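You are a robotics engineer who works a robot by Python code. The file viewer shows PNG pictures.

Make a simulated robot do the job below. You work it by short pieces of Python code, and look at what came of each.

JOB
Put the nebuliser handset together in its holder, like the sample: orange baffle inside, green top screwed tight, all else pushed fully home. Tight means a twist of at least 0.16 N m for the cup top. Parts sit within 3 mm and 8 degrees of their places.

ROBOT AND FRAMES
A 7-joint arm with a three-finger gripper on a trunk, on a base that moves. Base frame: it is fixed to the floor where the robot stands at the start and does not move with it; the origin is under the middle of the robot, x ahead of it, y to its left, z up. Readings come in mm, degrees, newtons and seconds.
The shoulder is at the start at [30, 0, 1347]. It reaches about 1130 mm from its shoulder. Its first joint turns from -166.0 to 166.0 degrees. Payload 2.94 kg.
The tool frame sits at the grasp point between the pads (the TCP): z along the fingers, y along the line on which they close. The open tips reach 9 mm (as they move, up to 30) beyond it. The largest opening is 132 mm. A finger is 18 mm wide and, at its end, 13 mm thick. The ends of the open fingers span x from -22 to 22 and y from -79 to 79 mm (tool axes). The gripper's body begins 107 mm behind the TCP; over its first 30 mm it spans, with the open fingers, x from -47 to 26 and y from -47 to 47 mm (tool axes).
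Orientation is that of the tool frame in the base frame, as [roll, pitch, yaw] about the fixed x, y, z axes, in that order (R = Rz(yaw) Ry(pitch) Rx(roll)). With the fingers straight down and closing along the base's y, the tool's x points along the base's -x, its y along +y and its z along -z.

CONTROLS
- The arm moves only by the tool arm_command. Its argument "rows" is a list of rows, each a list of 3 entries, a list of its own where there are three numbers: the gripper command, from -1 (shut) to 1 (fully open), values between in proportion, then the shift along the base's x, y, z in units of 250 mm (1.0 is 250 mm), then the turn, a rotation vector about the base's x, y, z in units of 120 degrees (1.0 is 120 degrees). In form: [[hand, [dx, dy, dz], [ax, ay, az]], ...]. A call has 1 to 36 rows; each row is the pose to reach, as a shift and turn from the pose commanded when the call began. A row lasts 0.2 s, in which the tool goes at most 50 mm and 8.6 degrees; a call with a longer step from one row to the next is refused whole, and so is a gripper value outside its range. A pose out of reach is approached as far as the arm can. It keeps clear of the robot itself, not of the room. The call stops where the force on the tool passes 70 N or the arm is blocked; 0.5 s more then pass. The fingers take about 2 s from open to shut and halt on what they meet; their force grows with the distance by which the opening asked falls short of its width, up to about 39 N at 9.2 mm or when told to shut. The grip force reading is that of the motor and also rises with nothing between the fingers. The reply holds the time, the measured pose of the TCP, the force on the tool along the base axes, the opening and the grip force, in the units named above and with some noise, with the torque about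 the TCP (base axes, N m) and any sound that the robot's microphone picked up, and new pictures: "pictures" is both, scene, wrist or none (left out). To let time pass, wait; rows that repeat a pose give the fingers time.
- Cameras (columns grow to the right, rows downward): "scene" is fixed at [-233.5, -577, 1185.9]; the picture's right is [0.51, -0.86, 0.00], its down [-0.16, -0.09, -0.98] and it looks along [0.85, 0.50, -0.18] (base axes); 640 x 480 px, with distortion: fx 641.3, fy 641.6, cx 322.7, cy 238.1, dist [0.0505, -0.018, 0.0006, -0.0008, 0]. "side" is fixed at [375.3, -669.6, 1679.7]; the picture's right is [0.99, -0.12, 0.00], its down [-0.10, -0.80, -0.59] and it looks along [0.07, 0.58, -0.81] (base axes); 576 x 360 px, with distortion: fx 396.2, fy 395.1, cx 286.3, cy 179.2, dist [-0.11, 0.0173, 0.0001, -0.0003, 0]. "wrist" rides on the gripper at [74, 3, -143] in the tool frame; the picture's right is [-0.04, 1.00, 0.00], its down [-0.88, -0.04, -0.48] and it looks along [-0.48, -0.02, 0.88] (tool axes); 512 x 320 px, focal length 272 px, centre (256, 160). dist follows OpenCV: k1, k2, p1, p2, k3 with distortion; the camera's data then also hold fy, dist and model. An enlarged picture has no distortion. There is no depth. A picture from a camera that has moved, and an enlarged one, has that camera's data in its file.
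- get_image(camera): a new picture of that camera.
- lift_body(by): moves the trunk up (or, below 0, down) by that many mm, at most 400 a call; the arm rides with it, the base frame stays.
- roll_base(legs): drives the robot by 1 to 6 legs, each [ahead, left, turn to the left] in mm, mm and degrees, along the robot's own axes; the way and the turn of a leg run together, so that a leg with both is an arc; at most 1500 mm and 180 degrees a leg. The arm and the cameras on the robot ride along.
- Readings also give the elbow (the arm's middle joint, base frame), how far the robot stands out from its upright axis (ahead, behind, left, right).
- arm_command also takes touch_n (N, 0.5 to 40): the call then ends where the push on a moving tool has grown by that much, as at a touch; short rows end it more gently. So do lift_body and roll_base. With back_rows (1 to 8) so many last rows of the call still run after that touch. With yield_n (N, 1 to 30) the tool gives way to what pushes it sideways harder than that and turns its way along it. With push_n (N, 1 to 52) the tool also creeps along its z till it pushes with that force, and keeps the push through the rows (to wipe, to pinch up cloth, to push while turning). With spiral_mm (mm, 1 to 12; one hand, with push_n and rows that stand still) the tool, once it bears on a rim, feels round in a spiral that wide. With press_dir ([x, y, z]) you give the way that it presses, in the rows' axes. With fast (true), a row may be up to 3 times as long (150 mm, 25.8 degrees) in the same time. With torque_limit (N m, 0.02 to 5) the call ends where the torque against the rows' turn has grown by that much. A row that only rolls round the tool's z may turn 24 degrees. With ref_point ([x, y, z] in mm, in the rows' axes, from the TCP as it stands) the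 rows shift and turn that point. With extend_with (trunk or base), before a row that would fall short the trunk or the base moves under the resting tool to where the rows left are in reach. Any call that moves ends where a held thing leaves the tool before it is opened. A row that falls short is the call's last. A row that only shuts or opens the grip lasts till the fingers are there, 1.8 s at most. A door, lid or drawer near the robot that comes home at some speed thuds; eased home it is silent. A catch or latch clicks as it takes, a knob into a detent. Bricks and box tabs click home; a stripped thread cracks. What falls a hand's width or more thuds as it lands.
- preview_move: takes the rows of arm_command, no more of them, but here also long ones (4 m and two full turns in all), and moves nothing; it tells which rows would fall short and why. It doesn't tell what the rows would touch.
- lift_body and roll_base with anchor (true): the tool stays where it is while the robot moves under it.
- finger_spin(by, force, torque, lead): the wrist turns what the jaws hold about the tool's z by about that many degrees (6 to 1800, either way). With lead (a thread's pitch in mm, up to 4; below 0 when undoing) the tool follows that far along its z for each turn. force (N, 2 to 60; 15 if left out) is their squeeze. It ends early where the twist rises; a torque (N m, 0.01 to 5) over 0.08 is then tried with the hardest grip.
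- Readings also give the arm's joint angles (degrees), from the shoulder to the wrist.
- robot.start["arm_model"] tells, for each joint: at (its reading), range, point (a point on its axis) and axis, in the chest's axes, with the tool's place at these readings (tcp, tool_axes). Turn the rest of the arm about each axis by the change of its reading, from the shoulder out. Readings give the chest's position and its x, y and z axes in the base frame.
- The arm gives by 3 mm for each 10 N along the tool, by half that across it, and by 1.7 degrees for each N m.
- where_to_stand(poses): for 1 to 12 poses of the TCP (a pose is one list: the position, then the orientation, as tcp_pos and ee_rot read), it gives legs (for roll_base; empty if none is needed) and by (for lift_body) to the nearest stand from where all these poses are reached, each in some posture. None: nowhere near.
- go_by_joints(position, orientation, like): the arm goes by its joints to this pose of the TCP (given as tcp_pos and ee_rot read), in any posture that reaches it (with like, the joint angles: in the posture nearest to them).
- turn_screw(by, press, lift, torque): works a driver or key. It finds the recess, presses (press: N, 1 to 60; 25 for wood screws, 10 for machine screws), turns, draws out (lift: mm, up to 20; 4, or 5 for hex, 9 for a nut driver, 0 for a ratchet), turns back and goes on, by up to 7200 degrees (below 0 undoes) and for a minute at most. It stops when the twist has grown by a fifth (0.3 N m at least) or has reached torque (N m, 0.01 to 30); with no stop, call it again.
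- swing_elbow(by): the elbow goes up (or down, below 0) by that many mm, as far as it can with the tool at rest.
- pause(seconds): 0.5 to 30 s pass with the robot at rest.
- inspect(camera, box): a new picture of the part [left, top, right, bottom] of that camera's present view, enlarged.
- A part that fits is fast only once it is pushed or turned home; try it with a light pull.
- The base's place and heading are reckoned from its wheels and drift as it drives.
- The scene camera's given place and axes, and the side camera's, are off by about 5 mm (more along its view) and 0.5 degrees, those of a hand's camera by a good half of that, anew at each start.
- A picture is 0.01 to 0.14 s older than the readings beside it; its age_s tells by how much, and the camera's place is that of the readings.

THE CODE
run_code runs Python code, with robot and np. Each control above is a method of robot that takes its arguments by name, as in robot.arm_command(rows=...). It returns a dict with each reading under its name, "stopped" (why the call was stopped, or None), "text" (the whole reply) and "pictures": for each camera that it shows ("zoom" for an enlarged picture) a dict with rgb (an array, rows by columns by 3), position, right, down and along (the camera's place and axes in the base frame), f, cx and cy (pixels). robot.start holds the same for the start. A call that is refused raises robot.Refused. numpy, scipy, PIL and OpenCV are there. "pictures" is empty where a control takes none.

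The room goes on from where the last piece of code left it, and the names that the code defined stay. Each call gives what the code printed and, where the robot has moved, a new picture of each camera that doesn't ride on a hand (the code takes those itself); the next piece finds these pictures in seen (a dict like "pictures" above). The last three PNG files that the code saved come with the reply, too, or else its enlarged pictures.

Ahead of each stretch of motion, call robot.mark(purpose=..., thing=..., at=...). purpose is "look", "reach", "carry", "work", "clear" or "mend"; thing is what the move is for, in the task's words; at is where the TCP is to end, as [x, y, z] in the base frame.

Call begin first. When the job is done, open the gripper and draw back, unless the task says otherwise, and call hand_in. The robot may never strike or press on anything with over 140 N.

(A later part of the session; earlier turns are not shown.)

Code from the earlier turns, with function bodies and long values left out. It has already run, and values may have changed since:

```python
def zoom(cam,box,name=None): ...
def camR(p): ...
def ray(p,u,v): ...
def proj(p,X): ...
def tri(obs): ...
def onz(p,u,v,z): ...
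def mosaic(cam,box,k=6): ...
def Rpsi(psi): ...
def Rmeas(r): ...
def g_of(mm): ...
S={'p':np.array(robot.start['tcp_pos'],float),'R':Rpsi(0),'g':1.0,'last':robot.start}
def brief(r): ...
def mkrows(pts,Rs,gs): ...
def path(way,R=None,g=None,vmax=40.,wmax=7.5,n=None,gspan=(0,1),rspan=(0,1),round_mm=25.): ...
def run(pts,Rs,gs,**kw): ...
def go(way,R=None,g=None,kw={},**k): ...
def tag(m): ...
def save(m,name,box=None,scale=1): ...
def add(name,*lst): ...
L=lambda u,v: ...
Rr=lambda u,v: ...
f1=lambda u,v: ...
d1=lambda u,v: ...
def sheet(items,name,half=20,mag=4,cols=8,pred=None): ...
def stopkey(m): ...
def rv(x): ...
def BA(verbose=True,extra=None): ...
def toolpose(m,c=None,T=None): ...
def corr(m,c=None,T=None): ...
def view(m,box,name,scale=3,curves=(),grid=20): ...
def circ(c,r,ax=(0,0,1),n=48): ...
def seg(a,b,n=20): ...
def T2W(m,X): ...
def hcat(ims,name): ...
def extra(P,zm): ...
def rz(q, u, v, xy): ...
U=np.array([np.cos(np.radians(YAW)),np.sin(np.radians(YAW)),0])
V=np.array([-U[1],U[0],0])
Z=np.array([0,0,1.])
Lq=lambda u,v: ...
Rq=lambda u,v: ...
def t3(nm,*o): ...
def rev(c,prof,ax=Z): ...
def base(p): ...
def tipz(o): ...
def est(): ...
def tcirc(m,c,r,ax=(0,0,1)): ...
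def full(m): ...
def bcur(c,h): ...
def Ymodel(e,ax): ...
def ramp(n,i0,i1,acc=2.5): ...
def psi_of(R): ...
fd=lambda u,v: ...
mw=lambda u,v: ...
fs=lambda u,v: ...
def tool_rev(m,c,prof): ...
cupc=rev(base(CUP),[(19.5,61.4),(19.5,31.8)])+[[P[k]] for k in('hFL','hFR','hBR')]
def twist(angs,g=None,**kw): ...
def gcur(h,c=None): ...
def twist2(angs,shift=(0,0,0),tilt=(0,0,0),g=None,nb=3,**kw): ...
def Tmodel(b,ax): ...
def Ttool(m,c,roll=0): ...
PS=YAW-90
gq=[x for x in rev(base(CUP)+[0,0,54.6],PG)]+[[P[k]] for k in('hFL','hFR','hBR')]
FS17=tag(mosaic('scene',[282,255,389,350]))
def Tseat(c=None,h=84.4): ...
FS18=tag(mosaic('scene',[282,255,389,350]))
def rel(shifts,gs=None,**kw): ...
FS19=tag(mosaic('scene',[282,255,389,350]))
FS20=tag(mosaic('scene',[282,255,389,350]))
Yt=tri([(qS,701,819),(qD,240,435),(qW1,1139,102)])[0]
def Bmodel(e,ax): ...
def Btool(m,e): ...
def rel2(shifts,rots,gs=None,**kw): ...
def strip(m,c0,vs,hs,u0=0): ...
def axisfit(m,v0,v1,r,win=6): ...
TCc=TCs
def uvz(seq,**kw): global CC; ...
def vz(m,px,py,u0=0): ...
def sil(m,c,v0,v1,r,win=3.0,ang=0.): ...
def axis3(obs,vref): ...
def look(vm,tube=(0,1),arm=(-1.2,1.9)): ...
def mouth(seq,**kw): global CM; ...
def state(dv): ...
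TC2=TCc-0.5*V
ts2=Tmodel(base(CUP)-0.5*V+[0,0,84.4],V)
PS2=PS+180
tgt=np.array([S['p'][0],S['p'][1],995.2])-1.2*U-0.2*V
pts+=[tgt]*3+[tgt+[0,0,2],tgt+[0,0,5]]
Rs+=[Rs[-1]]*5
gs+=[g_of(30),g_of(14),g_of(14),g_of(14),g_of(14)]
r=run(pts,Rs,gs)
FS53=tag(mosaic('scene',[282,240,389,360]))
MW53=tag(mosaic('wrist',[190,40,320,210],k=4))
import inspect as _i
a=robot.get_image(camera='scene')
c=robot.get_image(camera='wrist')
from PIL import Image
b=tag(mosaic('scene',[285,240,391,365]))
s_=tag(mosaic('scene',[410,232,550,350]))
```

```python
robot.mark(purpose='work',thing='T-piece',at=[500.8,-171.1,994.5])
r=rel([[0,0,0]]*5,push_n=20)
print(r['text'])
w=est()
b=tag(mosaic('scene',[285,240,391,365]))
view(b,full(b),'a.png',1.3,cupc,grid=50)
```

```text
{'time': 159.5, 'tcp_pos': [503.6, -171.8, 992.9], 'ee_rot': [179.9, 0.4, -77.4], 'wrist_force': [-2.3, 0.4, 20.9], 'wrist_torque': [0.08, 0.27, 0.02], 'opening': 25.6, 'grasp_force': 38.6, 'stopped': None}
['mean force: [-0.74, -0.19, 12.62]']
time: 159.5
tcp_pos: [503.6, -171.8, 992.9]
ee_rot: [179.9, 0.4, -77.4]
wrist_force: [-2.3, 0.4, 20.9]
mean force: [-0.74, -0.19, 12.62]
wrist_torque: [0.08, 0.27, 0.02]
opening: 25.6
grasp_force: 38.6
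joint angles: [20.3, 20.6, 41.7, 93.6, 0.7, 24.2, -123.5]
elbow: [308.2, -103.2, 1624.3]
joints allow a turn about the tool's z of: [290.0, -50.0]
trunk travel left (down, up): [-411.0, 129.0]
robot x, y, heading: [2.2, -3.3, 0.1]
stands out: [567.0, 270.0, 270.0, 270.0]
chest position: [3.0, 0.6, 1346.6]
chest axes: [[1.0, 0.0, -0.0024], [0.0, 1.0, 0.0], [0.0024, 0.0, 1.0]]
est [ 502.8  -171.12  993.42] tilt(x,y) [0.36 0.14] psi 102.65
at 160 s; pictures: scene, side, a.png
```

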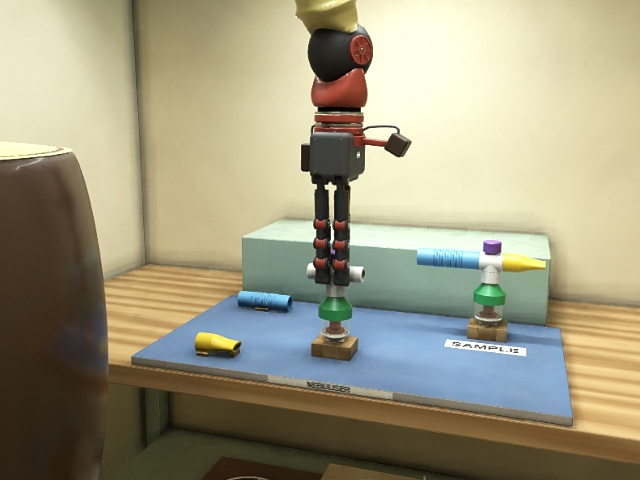

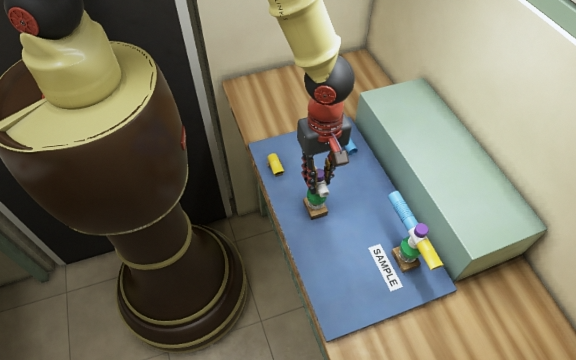

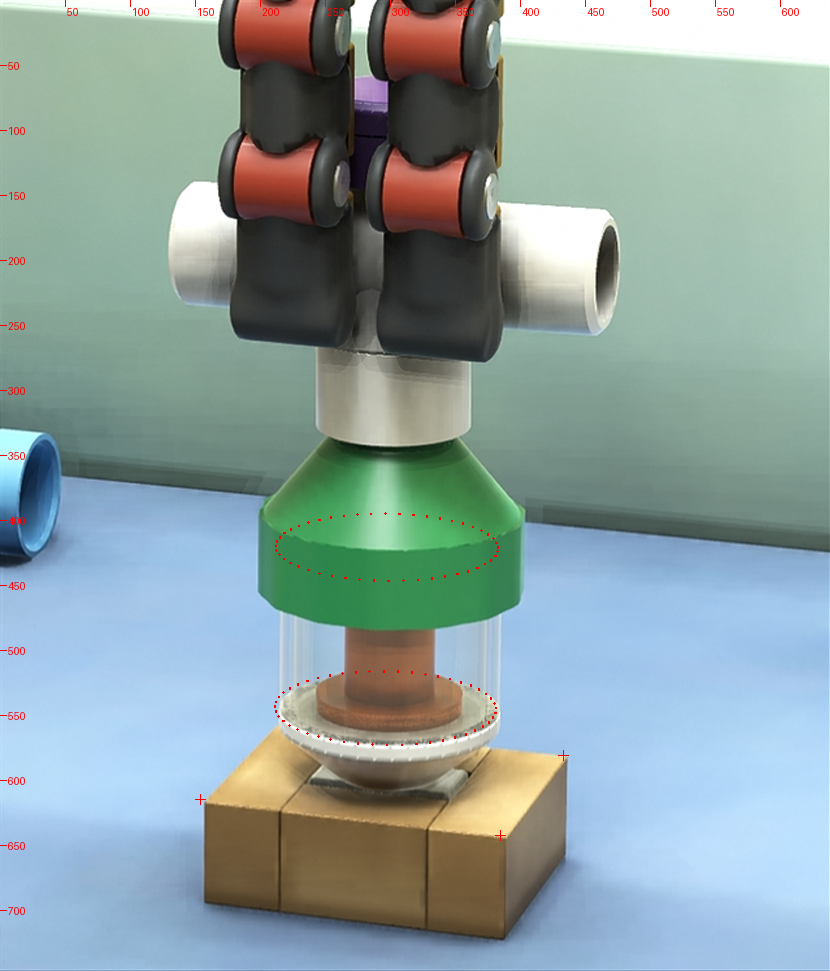

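```python
ims=[view(m,full(m),None,0.7,grid=0) for m in (FS17,FS18,FS19,FS20)]
hcat(ims,'a.png')
ys=tag(mosaic('scene',[170,312,277,375]))
yd=tag(mosaic('side',[235,135,331,195]))
Ym=Yt-0.5*V+57*V
print(Yt,Ym)
hcat([view(ys,[80,60,480,330],None,2.4,Ymodel(Ym,-V),grid=50),view(yd,[140,60,360,280],None,3,Ymodel(Ym,-V),grid=50)],'b.png')
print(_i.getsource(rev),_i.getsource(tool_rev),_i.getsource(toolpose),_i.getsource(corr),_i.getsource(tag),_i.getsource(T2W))
```

```text
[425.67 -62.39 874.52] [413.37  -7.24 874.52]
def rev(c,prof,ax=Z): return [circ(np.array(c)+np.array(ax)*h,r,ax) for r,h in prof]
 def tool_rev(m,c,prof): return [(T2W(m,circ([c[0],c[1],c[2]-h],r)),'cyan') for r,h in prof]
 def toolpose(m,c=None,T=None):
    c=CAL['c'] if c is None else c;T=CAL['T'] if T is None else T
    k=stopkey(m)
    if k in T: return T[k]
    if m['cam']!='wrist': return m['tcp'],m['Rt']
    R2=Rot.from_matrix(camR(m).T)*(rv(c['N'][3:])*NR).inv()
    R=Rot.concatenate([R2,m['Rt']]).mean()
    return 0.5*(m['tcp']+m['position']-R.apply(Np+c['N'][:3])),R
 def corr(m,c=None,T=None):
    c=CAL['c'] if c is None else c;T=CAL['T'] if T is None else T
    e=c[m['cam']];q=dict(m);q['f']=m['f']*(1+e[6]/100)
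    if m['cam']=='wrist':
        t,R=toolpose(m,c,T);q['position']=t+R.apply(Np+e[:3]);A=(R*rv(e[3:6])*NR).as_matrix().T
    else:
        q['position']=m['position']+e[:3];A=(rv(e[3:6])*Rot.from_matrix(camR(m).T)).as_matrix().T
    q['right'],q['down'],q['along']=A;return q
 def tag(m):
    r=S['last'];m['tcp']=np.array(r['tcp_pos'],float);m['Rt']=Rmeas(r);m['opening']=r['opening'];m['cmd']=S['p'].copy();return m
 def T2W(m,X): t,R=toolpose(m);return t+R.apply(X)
at 160 s; pictures: a.png, b.png
```

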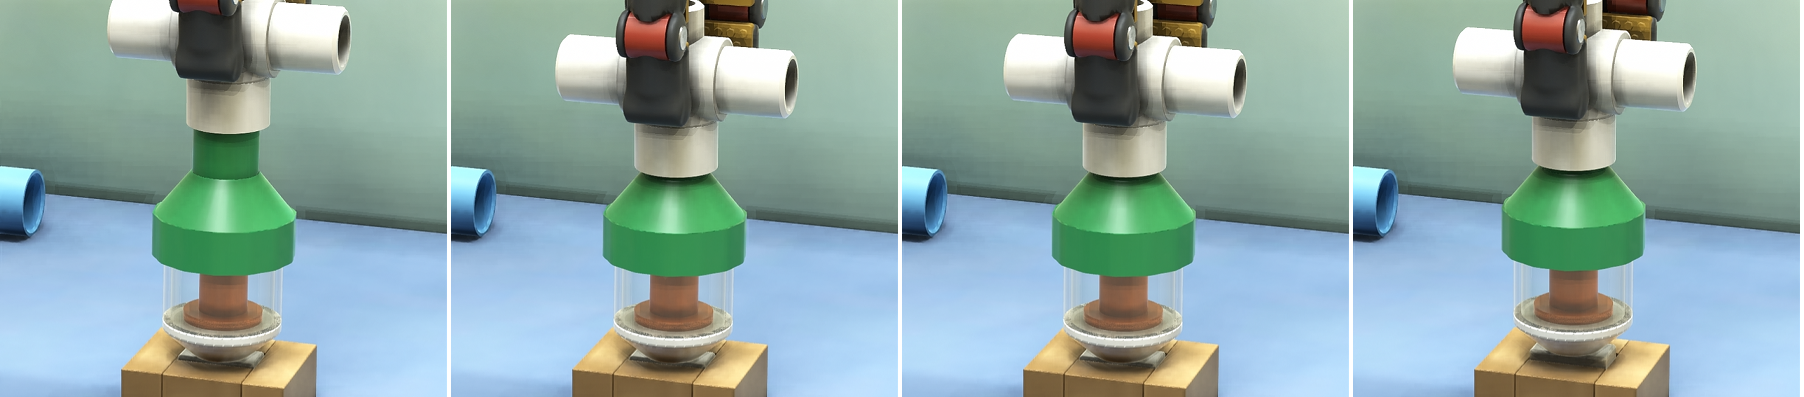

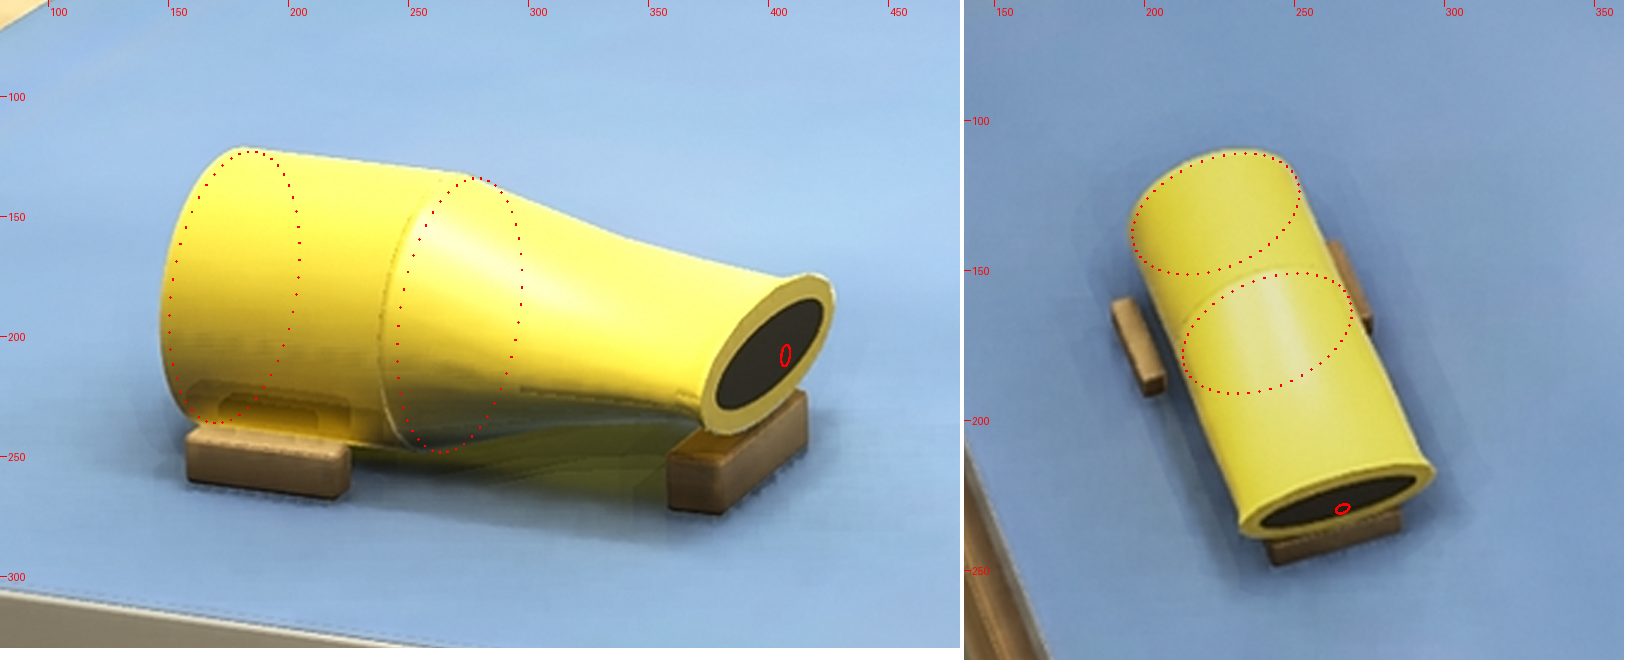

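```python
Ym=Yt+57.2*V
GY=Ym-26*V;GY[2]=897.4
print('GY',GY)
p0=S['p'].copy();S['p']=p0-np.array([0,0,6.0]);R0=S['R']
robot.mark(purpose='clear',thing='T-piece',at=list(map(float,p0+V*30+Z*22)))
Sp=S['p'].copy();g0=S['g']
S['p']=p0+np.array([-1.0,0,1.0])
pts,Rs,gs=path([p0+V*18+Z*22,p0+V*90+Z*22-U*4,GY+Z*75,GY+Z*40],Rpsi(PS2),g_of(44),n=15,round_mm=30)
pre=[p0+np.array([-0.5,0,-1.0])]+[S['p'].copy()]*3
S['p']=Sp
pts=pre+pts;Rs=[R0]*4+Rs;gs=[g0]+[g_of(46)]*3+[g_of(46)]*8+[g_of(44)]*7
print(np.round(np.linalg.norm(np.diff(pts,axis=0),axis=1),1))
print([ (round((p-TC2)@U),round((p-TC2)@V),round(p[2])) for p in pts])
robot.mark(purpose='reach',thing='yellow mouthpiece',at=list(map(float,GY+Z*40)))
r=run(pts,Rs,gs)
w=est()
MW54=tag(mosaic('wrist',[190,90,330,240],k=4));FS54=tag(mosaic('scene',[160,270,267,375]))
hcat([view(MW54,full(MW54),None,1.4,Ymodel(Ym,-V),grid=50),view(FS54,full(FS54),None,1.4,Ymodel(Ym,-V),grid=50)],'a.png')
```

```text
GY [418.88 -31.93 897.4 ]
[ 2.1  0.   0.   2.8  7.7 11.9 15.4 18.1 20.  21.1 21.5 21.2 20.  18.1 15.2 11.9  7.7  2.8]
[(1, 1, 992), (0, 1, 994), (0, 1, 994), (0, 1, 994), (0, 3, 997), (1, 8, 1002), (1, 17, 1010), (0, 32, 1014), (0, 50, 1015), (-2, 70, 1015), (-7, 90, 1011), (-16, 108, 1004), (-27, 123, 994), (-37, 137, 984), (-46, 148, 973), (-50, 154, 960), (-50, 155, 948), (-50, 155, 940), (-50, 155, 937)]
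{'time': 164.3, 'tcp_pos': [419.7, -32.1, 934.8], 'ee_rot': [-179.8, -0.2, -77.8], 'wrist_force': [-0.5, 0.6, -0.7], 'wrist_torque': [0.0, 0.02, 0.01], 'opening': 44.1, 'grasp_force': 0.1, 'stopped': None}
est [418.1 -31.2 934.8] tilt(x,y) [-0.22 -0.25] psi 102.18
at 164 s; pictures: scene, side, a.png
```

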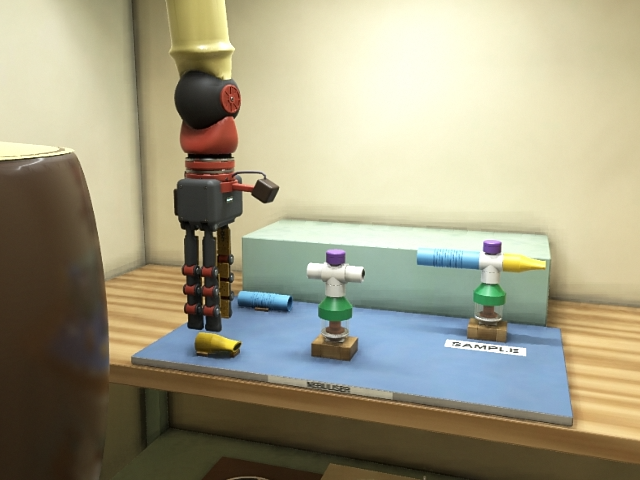

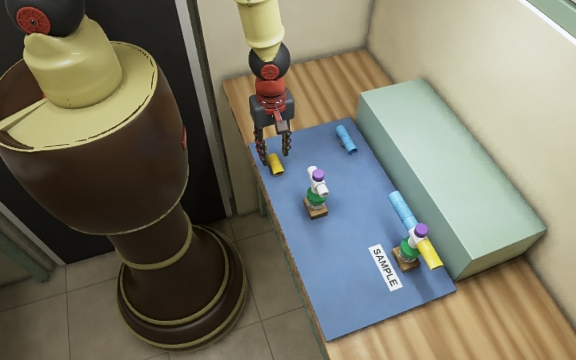

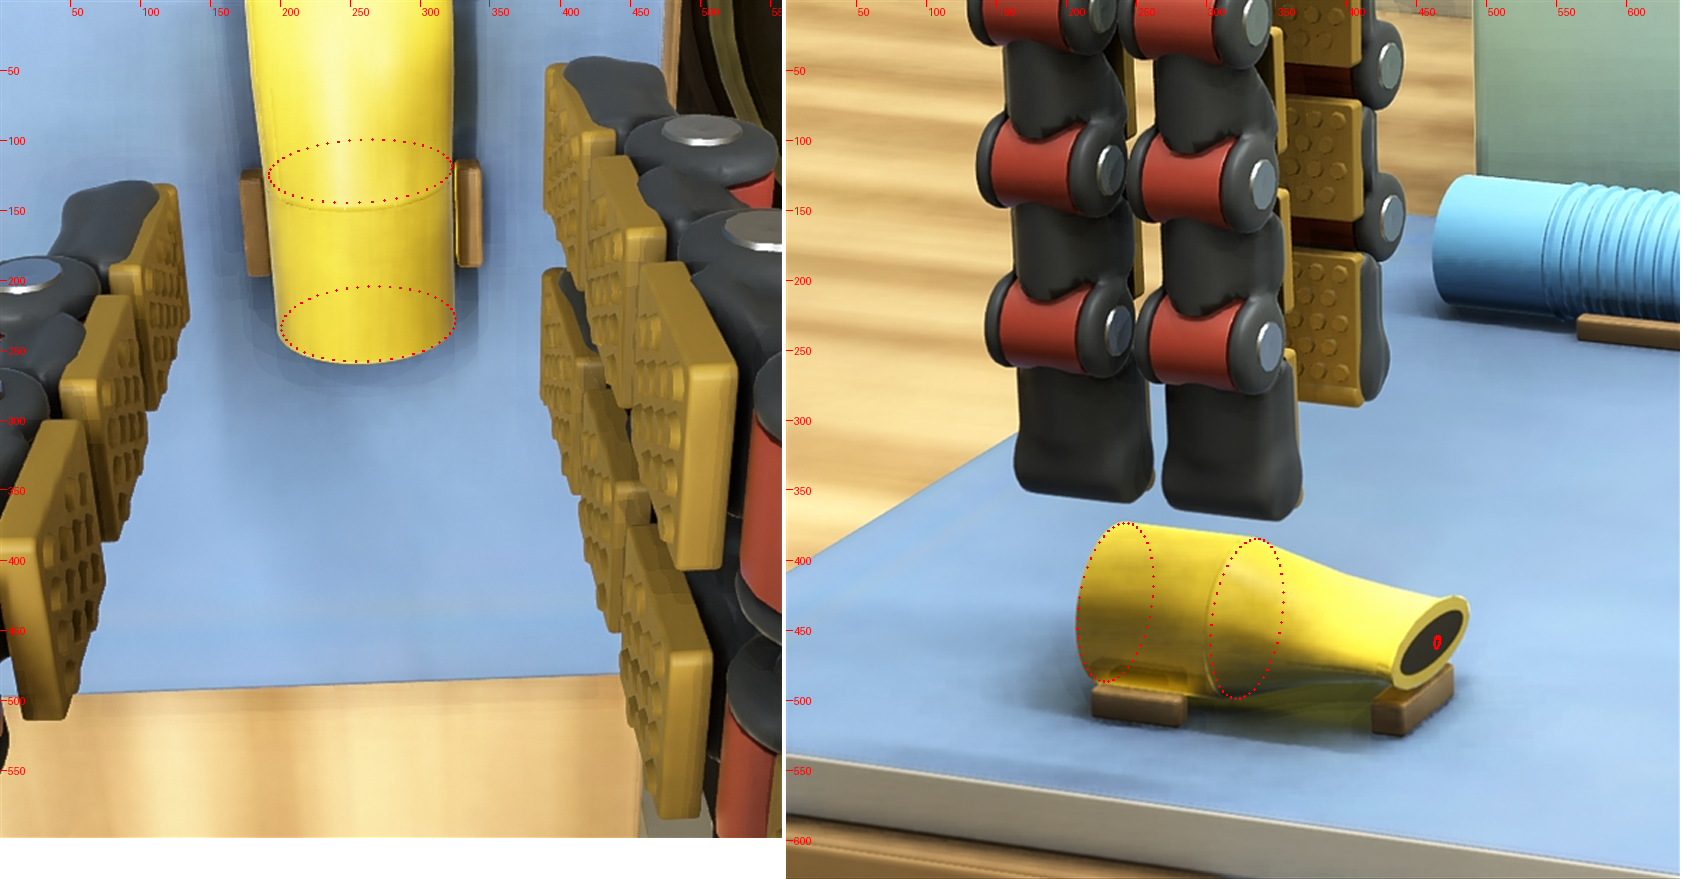

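```python
FS55=tag(mosaic('scene',[285,240,391,365]));FD55=tag(mosaic('side',[270,150,366,225]))
for nm,(a0,a1) in dict(minus=(-34,-20),plus=(20,32)).items():
    print(nm,axisfit(FS55,a0,a1,10.9))
    print(axis3(sil(FS55,(0,0),a0,a1,10.9)+sil(FD55,(0,0),a0,a1,10.9),np.sign(a0)*38))
print(axis3(sil(FS55,(0,0),-34,-20,10.9)+sil(FD55,(0,0),-34,-20,10.9)+sil(FS55,(0,0),20,32,10.9)+sil(FD55,(0,0),24,34,10.9),-38))
tm=Tmodel(TC2-29.9*Z,V)
hcat([view(FS55,[80,40,520,420],None,2.5,tm,grid=50),view(FD55,[170,80,400,340],None,3.5,tm,grid=50)],'a.png')
```

```text
minus (np.float64(-0.54), np.float64(0.23), np.float64(0.02))
{'u': np.float64(0.06), 'z': np.float64(0.34), 'yaw_du_dv': np.float64(-0.18), 'pitch': np.float64(-0.48), 'med': 0.021}
plus (np.float64(-0.58), np.float64(-0.01), np.float64(0.03))
{'u': np.float64(-0.43), 'z': np.float64(0.01), 'yaw_du_dv': np.float64(-1.12), 'pitch': np.float64(-0.32), 'med': 0.038}
{'u': np.float64(0.08), 'z': np.float64(0.28), 'yaw_du_dv': np.float64(-0.31), 'pitch': np.float64(-0.17), 'med': 0.029}
at 164 s; pictures: a.png
```

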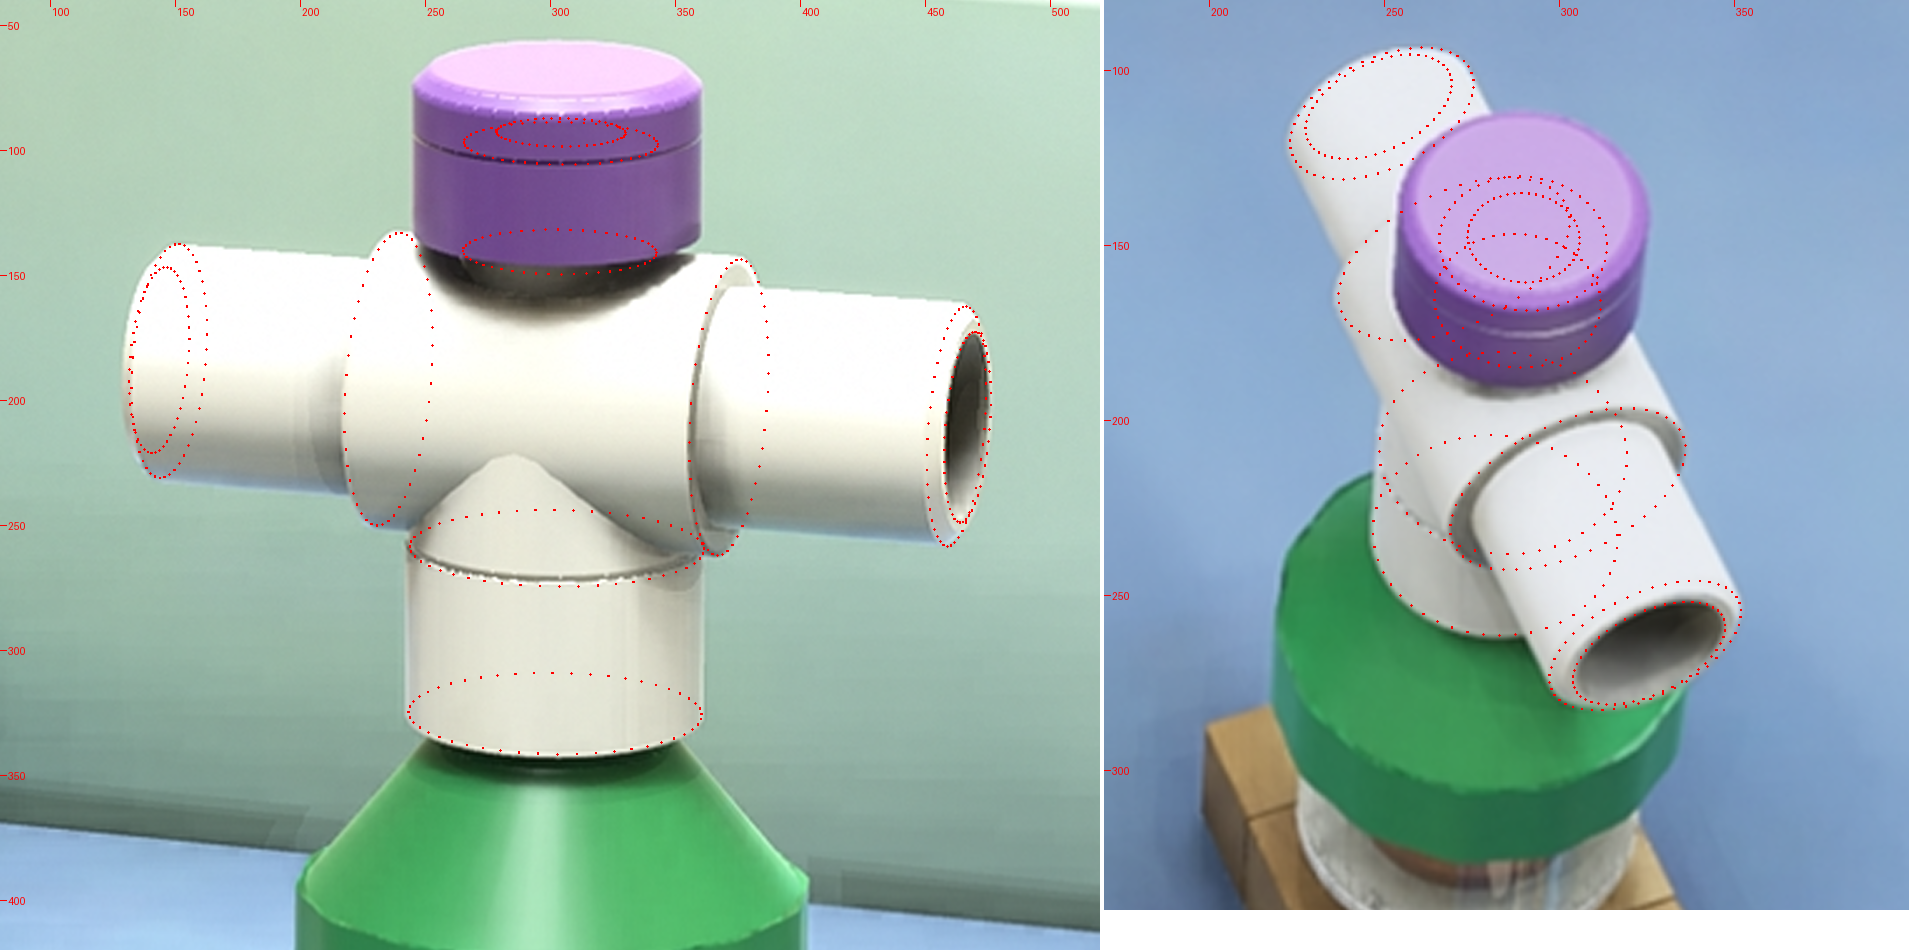

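```python
G=GY+0.2*U
robot.mark(purpose='reach',thing='yellow mouthpiece',at=list(map(float,G)))
pts,Rs,gs=path([G],Rpsi(PS2),g_of(38),n=5)
pts+= [G]*3;Rs+=[Rs[-1]]*3;gs+=[g_of(28),g_of(14),g_of(14)]
r=run(pts,Rs,gs)
w=est()
MW56=tag(mosaic('wrist',[200,70,320,220],k=4));FS56=tag(mosaic('scene',[160,290,267,375]))
hcat([view(MW56,full(MW56),None,1.4,Ymodel(Ym,-V),grid=50),view(FS56,full(FS56),None,1.6,Ymodel(Ym,-V),grid=50)],'a.png')
```

```text
{'time': 167.4, 'tcp_pos': [419.2, -32.7, 896.1], 'ee_rot': [179.8, 0.1, -77.4], 'wrist_force': [-0.3, 0.8, 1.7], 'wrist_torque': [0.0, -0.02, 0.01], 'opening': 27.2, 'grasp_force': 39.2, 'stopped': None}
est [418.76 -33.43 896.27] tilt(x,y) [0.03 0.2 ] psi 102.67
at 167 s; pictures: scene, side, a.png
```

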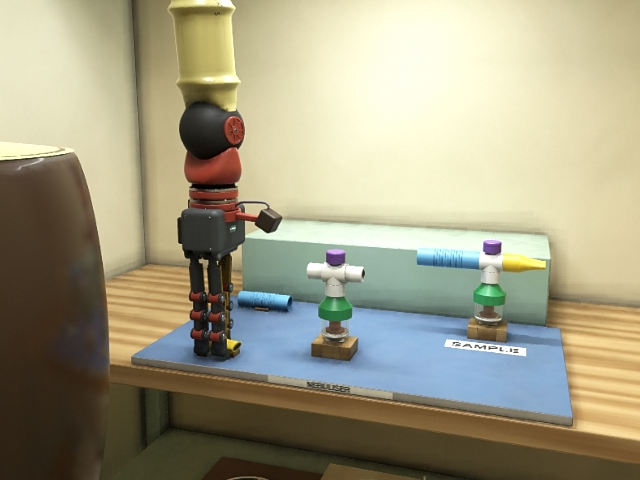

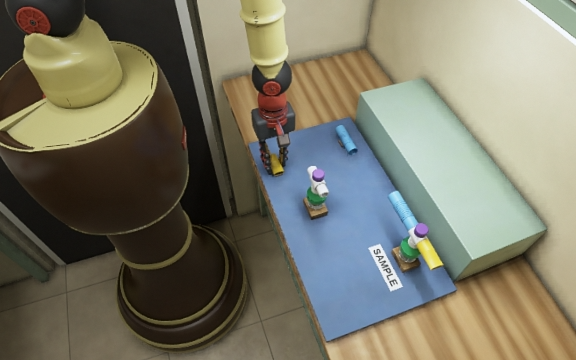

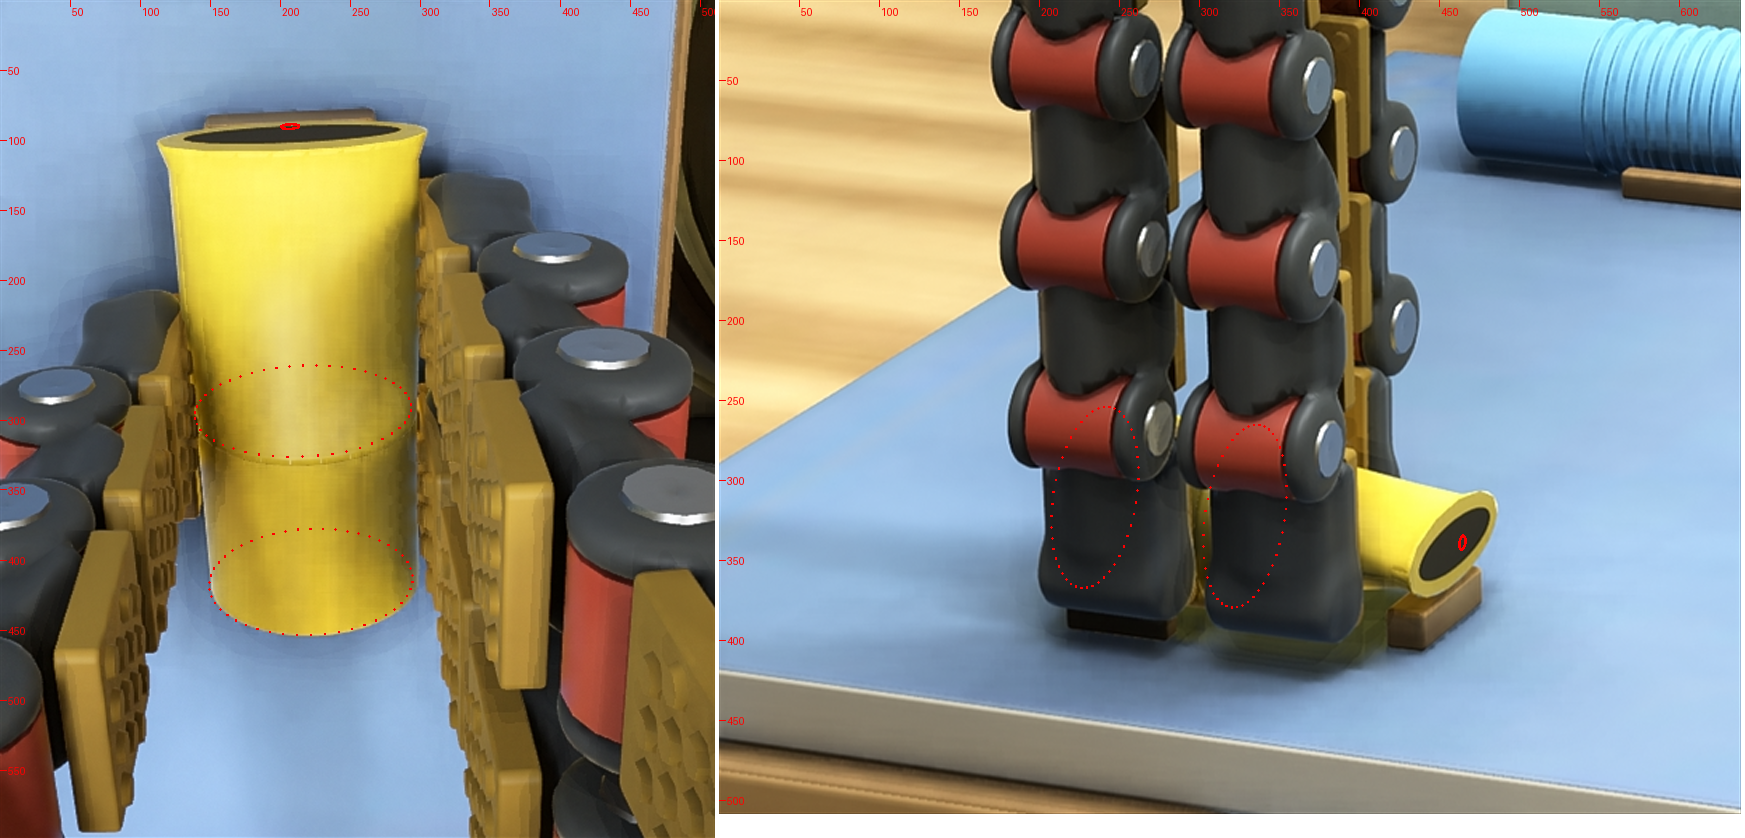

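```python
t,R=toolpose(MW56);dY=Ym-t;print('mouth rel TCP uvz',dY@U,dY@V,dY[2])
YM=np.array([dY@U-0.2,dY@V,dY[2]])
def W(u,v,z): return TCc+U*u+V*v+Z*z
zt=0.3-YM[2];vt=-38.5-4.0-YM[1]
tg=W(0.05-YM[0],vt,zt)
robot.mark(purpose='carry',thing='yellow mouthpiece',at=list(map(float,tg)))
p0=S['p'].copy()
pts,Rs,gs=path([p0+Z*45,W(-66,40,zt-5),W(-62,-86,zt),W(0.05-YM[0],-88,zt),tg],Rpsi(PS2-0.0),n=20,round_mm=28)
print([ (round((p-TCc)@U),round((p-TCc)@V),round(p[2])) for p in pts])
r=run(pts,Rs,gs)
w=est()
MW57=tag(mosaic('wrist',[215,130,300,235],k=6));FS57=tag(mosaic('scene',[305,240,411,320]));FD57=tag(mosaic('side',[280,155,376,225]))
hcat([view(MW57,full(MW57),None,1.2,grid=50),view(FS57,full(FS57),None,1.6,grid=50)],'a.png')
view(FD57,full(FD57),'b.png',2,grid=50)
```

```text
mouth rel TCP uvz 0.4350521350544484 27.43989276097832 -21.745103468388606
[(-51, 153, 899), (-51, 153, 906), (-51, 153, 918), (-51, 150, 933), (-53, 138, 947), (-55, 120, 956), (-58, 99, 966), (-61, 76, 976), (-64, 52, 986), (-65, 27, 992), (-65, 0, 994), (-64, -26, 995), (-63, -51, 996), (-59, -73, 997), (-43, -86, 997), (-25, -87, 997), (-9, -86, 997), (0, -80, 997), (0, -73, 997), (0, -70, 997)]
{'time': 172.6, 'tcp_pos': [514.5, -240.2, 1000.2], 'ee_rot': [-179.7, 0.0, -77.2], 'wrist_force': [-0.2, -0.1, -0.6], 'wrist_torque': [-0.03, -0.01, -0.01], 'opening': 27.2, 'grasp_force': 38.9, 'stopped': None}
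est [ 514.22 -240.42  999.63] tilt(x,y) [ 0.14 -0.26] psi 102.78
at 173 s; pictures: scene, side, a.png, b.png
```

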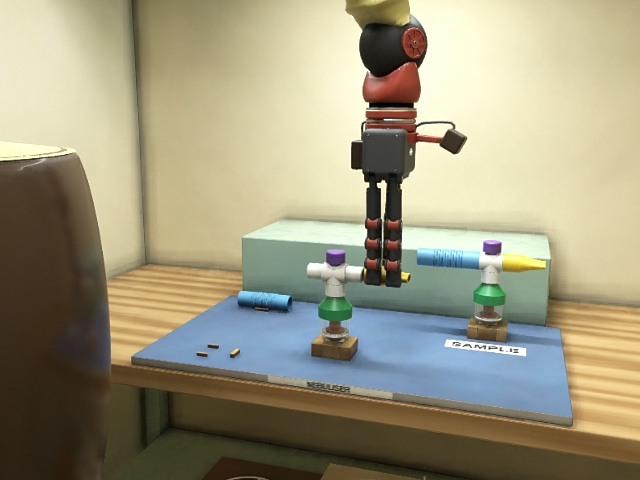

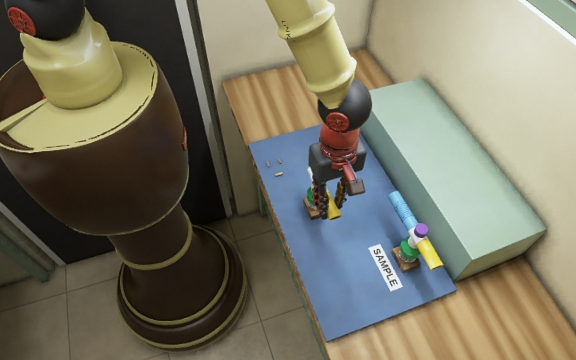

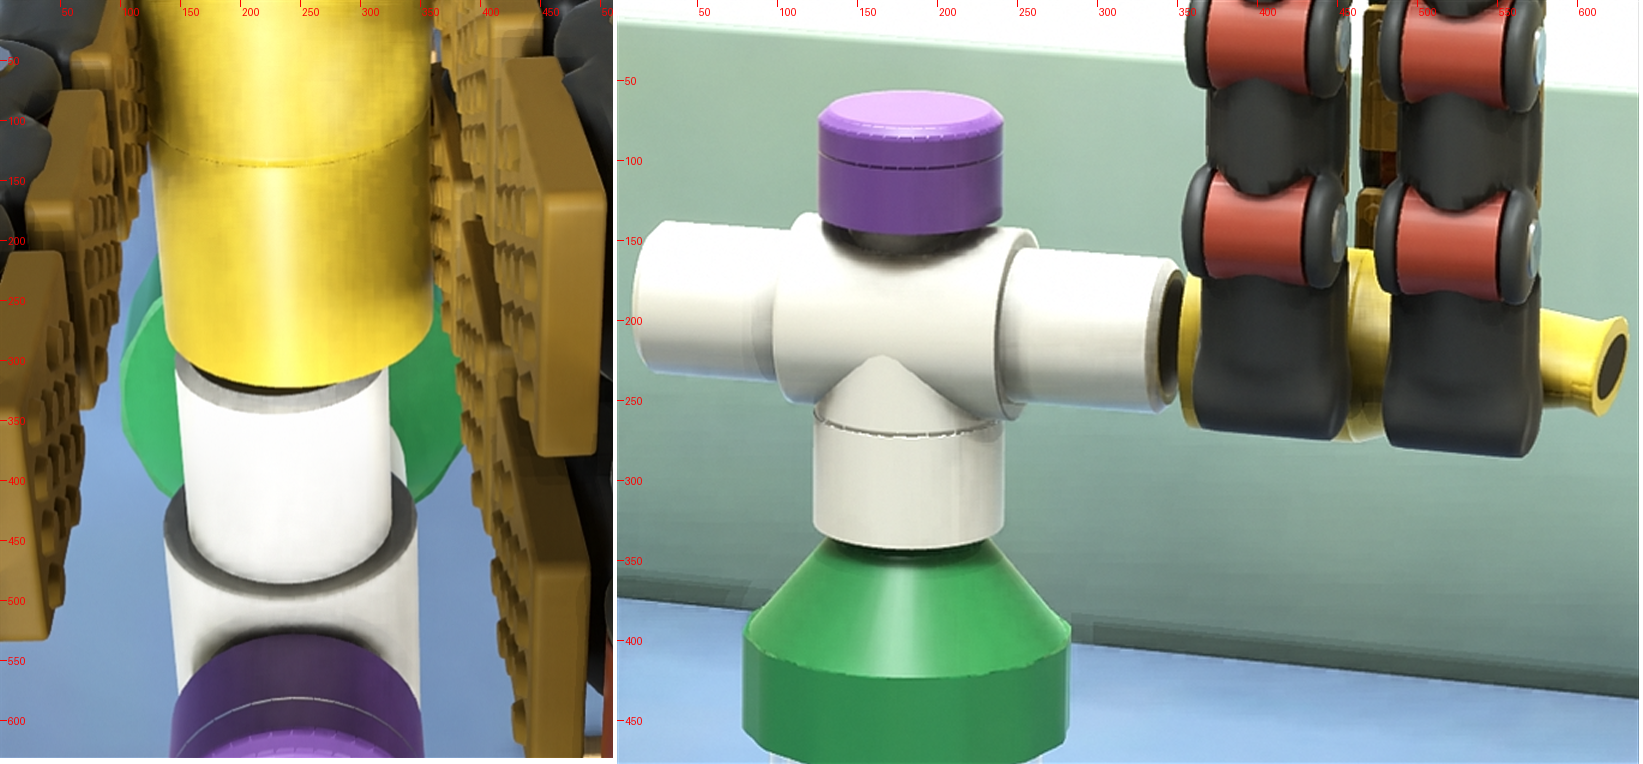

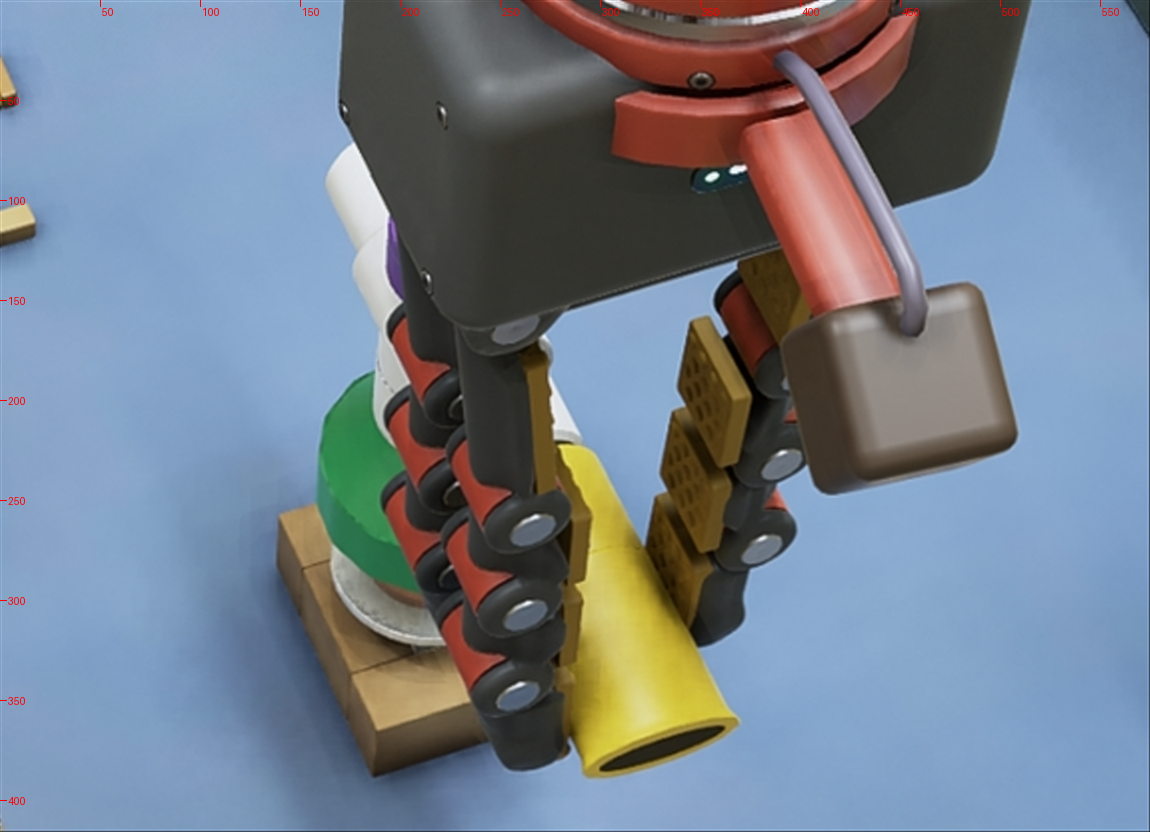

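```python
from scipy import ndimage as ndi
def darkc(m,seed):
    a=m['rgb'].astype(float);x,y=seed;c=a[y-1:y+2,x-1:x+2].mean((0,1))
    d=a[...,0]+a[...,1];th=(c[0]+c[1])+130
    lab,n=ndi.label(d<th);k=lab[y,x];ys,xs=np.nonzero(lab==k);return np.array([xs.mean(),ys.mean()]),len(xs)
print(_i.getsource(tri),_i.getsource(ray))
cs,n1=darkc(FS57,(622,229));cd,n2=darkc(FD57,(330,372));print(cs,n1,cd,n2)
def tri2(obs):
    A=np.zeros((3,3));b=np.zeros(3)
    for m,p in obs:
        q=corr(m);d=q['along']+q['right']*(p[0]-q['cx'])/q['f']+q['down']*(p[1]-q['cy'])/q['f'];d/=np.linalg.norm(d);M=np.eye(3)-np.outer(d,d);A+=M;b+=M@q['position']
    return np.linalg.solve(A,b)
def UVZ(X): d=np.array(X)-TCc;return np.round([d@U,d@V,d[2]],2)
tip=tri2([(FS57,cs),(FD57,cd)]);print('tip',UVZ(tip))
t,R=toolpose(MW57);print('tcp',UVZ(t),'pred mouth',UVZ(t)+YM)
def ymod(u,v,z,yaw=0,pit=0):
    ax=V+U*np.radians(yaw)+Z*np.radians(pit);ax/=np.linalg.norm(ax);e=W(u,v,z)
    return [(c,'blue') for c in rev(e,[(13.1,0),(13.1,23),(0.7,57)],-ax)]
um,vm,zm=UVZ(t)+YM
tm=Tmodel(TC2-29.9*Z+0.15*Z,V)
hcat([view(MW57,[80,60,420,560],None,2.2,tm+ymod(um,vm,zm),grid=50),view(FS57,[300,120,640,320],None,3.4,tm+ymod(um,vm,zm),grid=50)],'a.png')
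print('wrist arm',axis3(sil(MW57,(0,0),-34,-24,10.9)+sil(FS57,(0,0),-34,-20,10.9),-38))
```

```text
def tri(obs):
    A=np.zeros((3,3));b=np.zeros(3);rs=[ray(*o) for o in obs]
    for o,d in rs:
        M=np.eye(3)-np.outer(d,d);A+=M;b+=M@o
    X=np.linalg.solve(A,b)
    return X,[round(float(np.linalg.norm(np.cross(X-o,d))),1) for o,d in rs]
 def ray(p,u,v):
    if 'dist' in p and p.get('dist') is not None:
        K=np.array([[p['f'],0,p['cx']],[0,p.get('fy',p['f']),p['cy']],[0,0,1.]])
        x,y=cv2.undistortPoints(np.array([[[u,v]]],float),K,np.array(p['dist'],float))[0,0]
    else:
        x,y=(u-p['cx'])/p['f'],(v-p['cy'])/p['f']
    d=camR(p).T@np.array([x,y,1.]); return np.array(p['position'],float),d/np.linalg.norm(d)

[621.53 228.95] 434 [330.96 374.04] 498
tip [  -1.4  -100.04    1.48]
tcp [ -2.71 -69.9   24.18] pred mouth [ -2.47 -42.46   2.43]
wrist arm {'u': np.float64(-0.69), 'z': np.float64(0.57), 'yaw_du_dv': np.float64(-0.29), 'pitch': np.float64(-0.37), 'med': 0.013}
at 173 s; pictures: a.png
```

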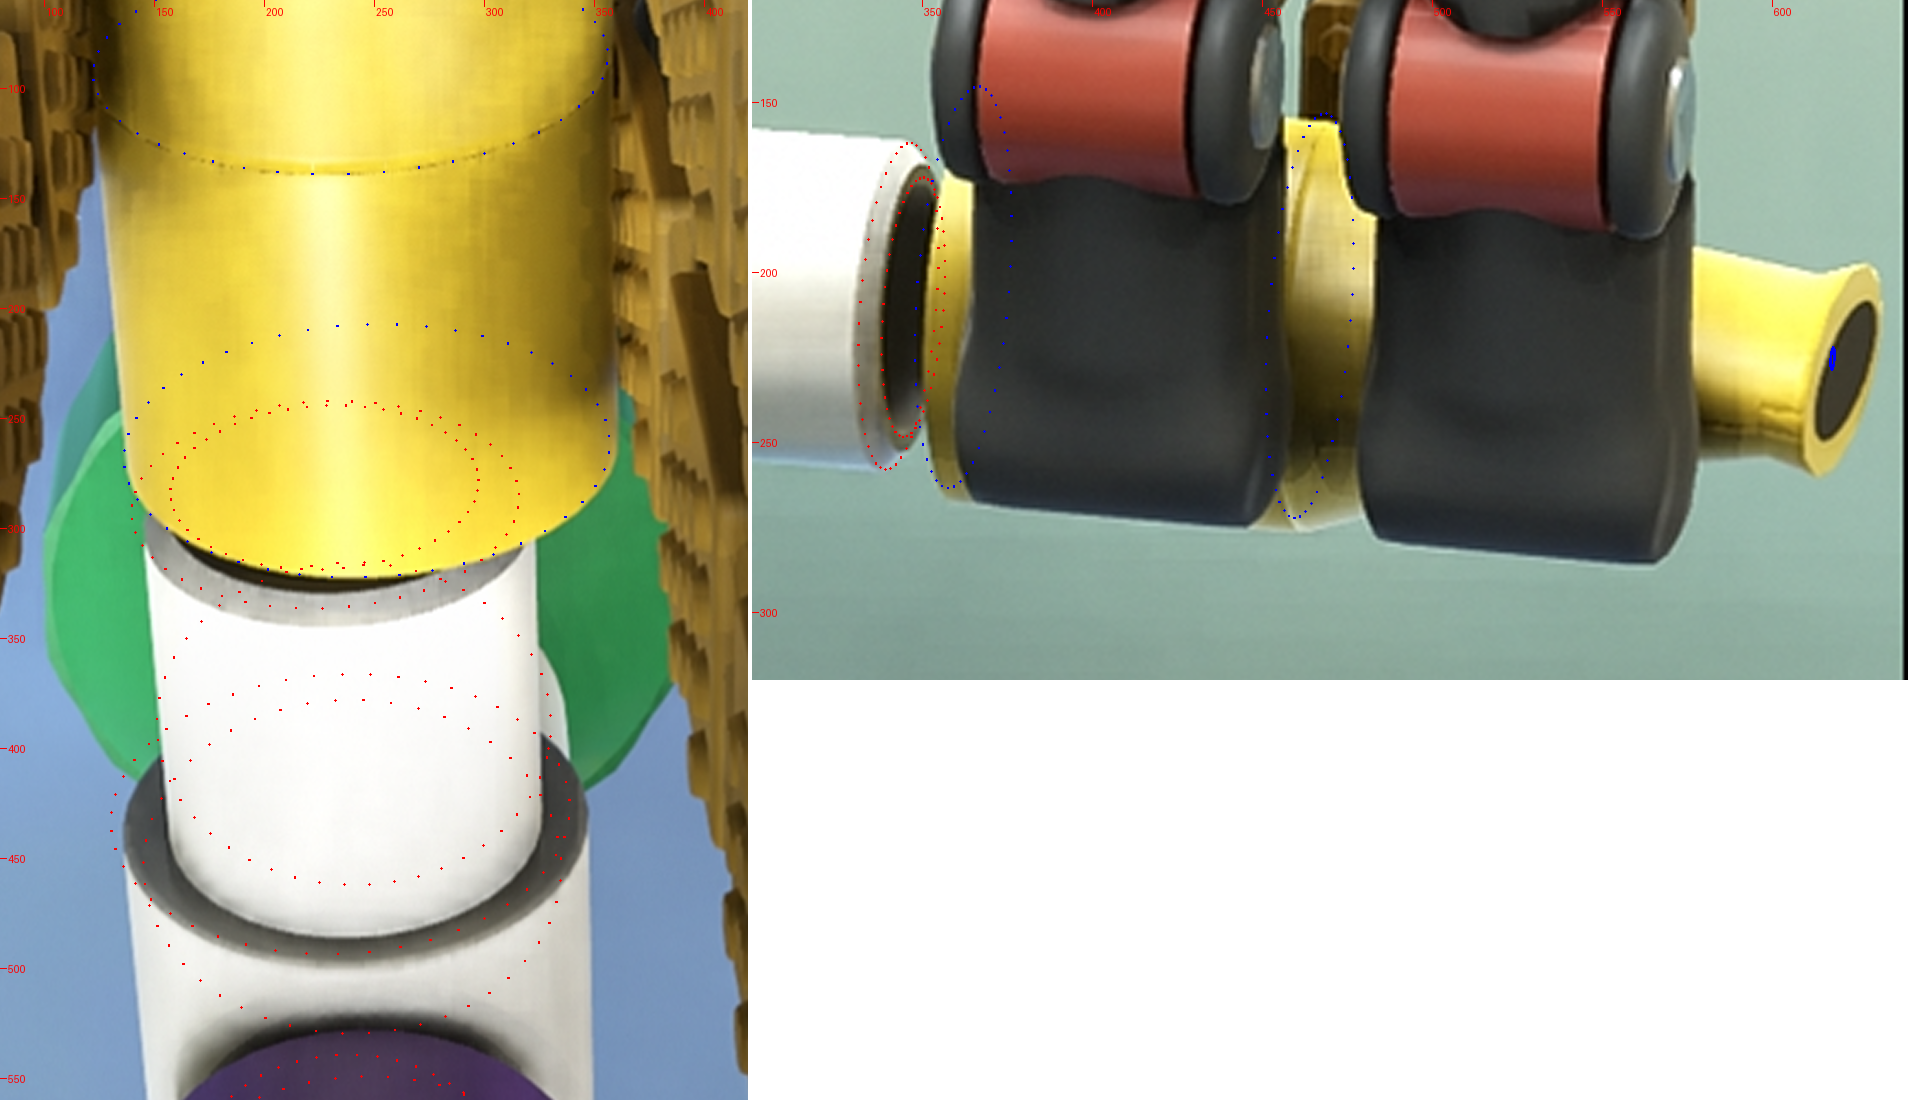

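```python
M0=U*YM[0]+V*YM[1]+Z*YM[2];CM=np.zeros(4)
robot.mark(purpose='carry',thing='yellow mouthpiece',at=list(map(float,S['p']+U*1.8+V*2-Z*1.5)))
r=mouth([[1.2,0.8,-1.0,-0.6],[1.8,2.0,-1.5,-1.0]])
def ylook(seed_s=None,seed_d=None):
    w=est()
    a=tag(mosaic('wrist',[215,130,300,235],k=6));b=tag(mosaic('scene',[305,240,411,320]));c=tag(mosaic('side',[280,155,376,225]))
    t,R=toolpose(a);e=t+R.apply(MY);ax=R.apply(AY)
    def pj(m,X): return tuple(np.round(proj(corr(m),np.array([X]))[0]).astype(int))
    tp=e-ax*57+U*0.7-Z*0.7
    cs,n1=darkc(b,pj(b,tp));cd,n2=darkc(c,pj(c,tp));tip=tri2([(b,cs),(c,cd)])
    print('tip',UVZ(tip),n1,n2,'wrist-frame mouth',UVZ(e),'ax',np.round(np.degrees([ax@U,ax[2]]),2))
    ym=[(q,'blue') for q in rev(e,[(13.1,0),(13.1,23),(0.7,57)],-ax)]
    return a,b,c,ym
t,R=toolpose(MW57);MY=R.inv().apply(M0);AY=R.inv().apply(V)
a,b,c,ym=ylook()
print('arm wrist',axis3(sil(a,(0,0),-32,-23,10.9)+sil(b,(0,0),-34,-20,10.9),-38))
hcat([view(a,[80,60,420,560],None,2.0,ym,grid=50),view(b,[300,120,640,320],None,3.4,ym,grid=50)],'a.png')
```

```text
{'time': 173.5, 'tcp_pos': [518.0, -236.9, 999.2], 'ee_rot': [-179.9, -0.9, -77.4], 'wrist_force': [0.2, 0.2, -0.1], 'wrist_torque': [0.0, 0.02, 0.0], 'opening': 27.2, 'grasp_force': 38.5, 'stopped': None}
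[]
est [ 517.31 -236.61  998.9 ] tilt(x,y) [-0.86 -0.26] psi 102.63
tip [  0.95 -97.89   1.35] 450 510 wrist-frame mouth [  1.37 -39.8    1.23] ax [ 0.15 -0.98]
arm wrist {'u': np.float64(0.81), 'z': np.float64(0.18), 'yaw_du_dv': np.float64(-0.38), 'pitch': np.float64(-0.34), 'med': 0.016}
at 173 s; pictures: scene, side, a.png
```

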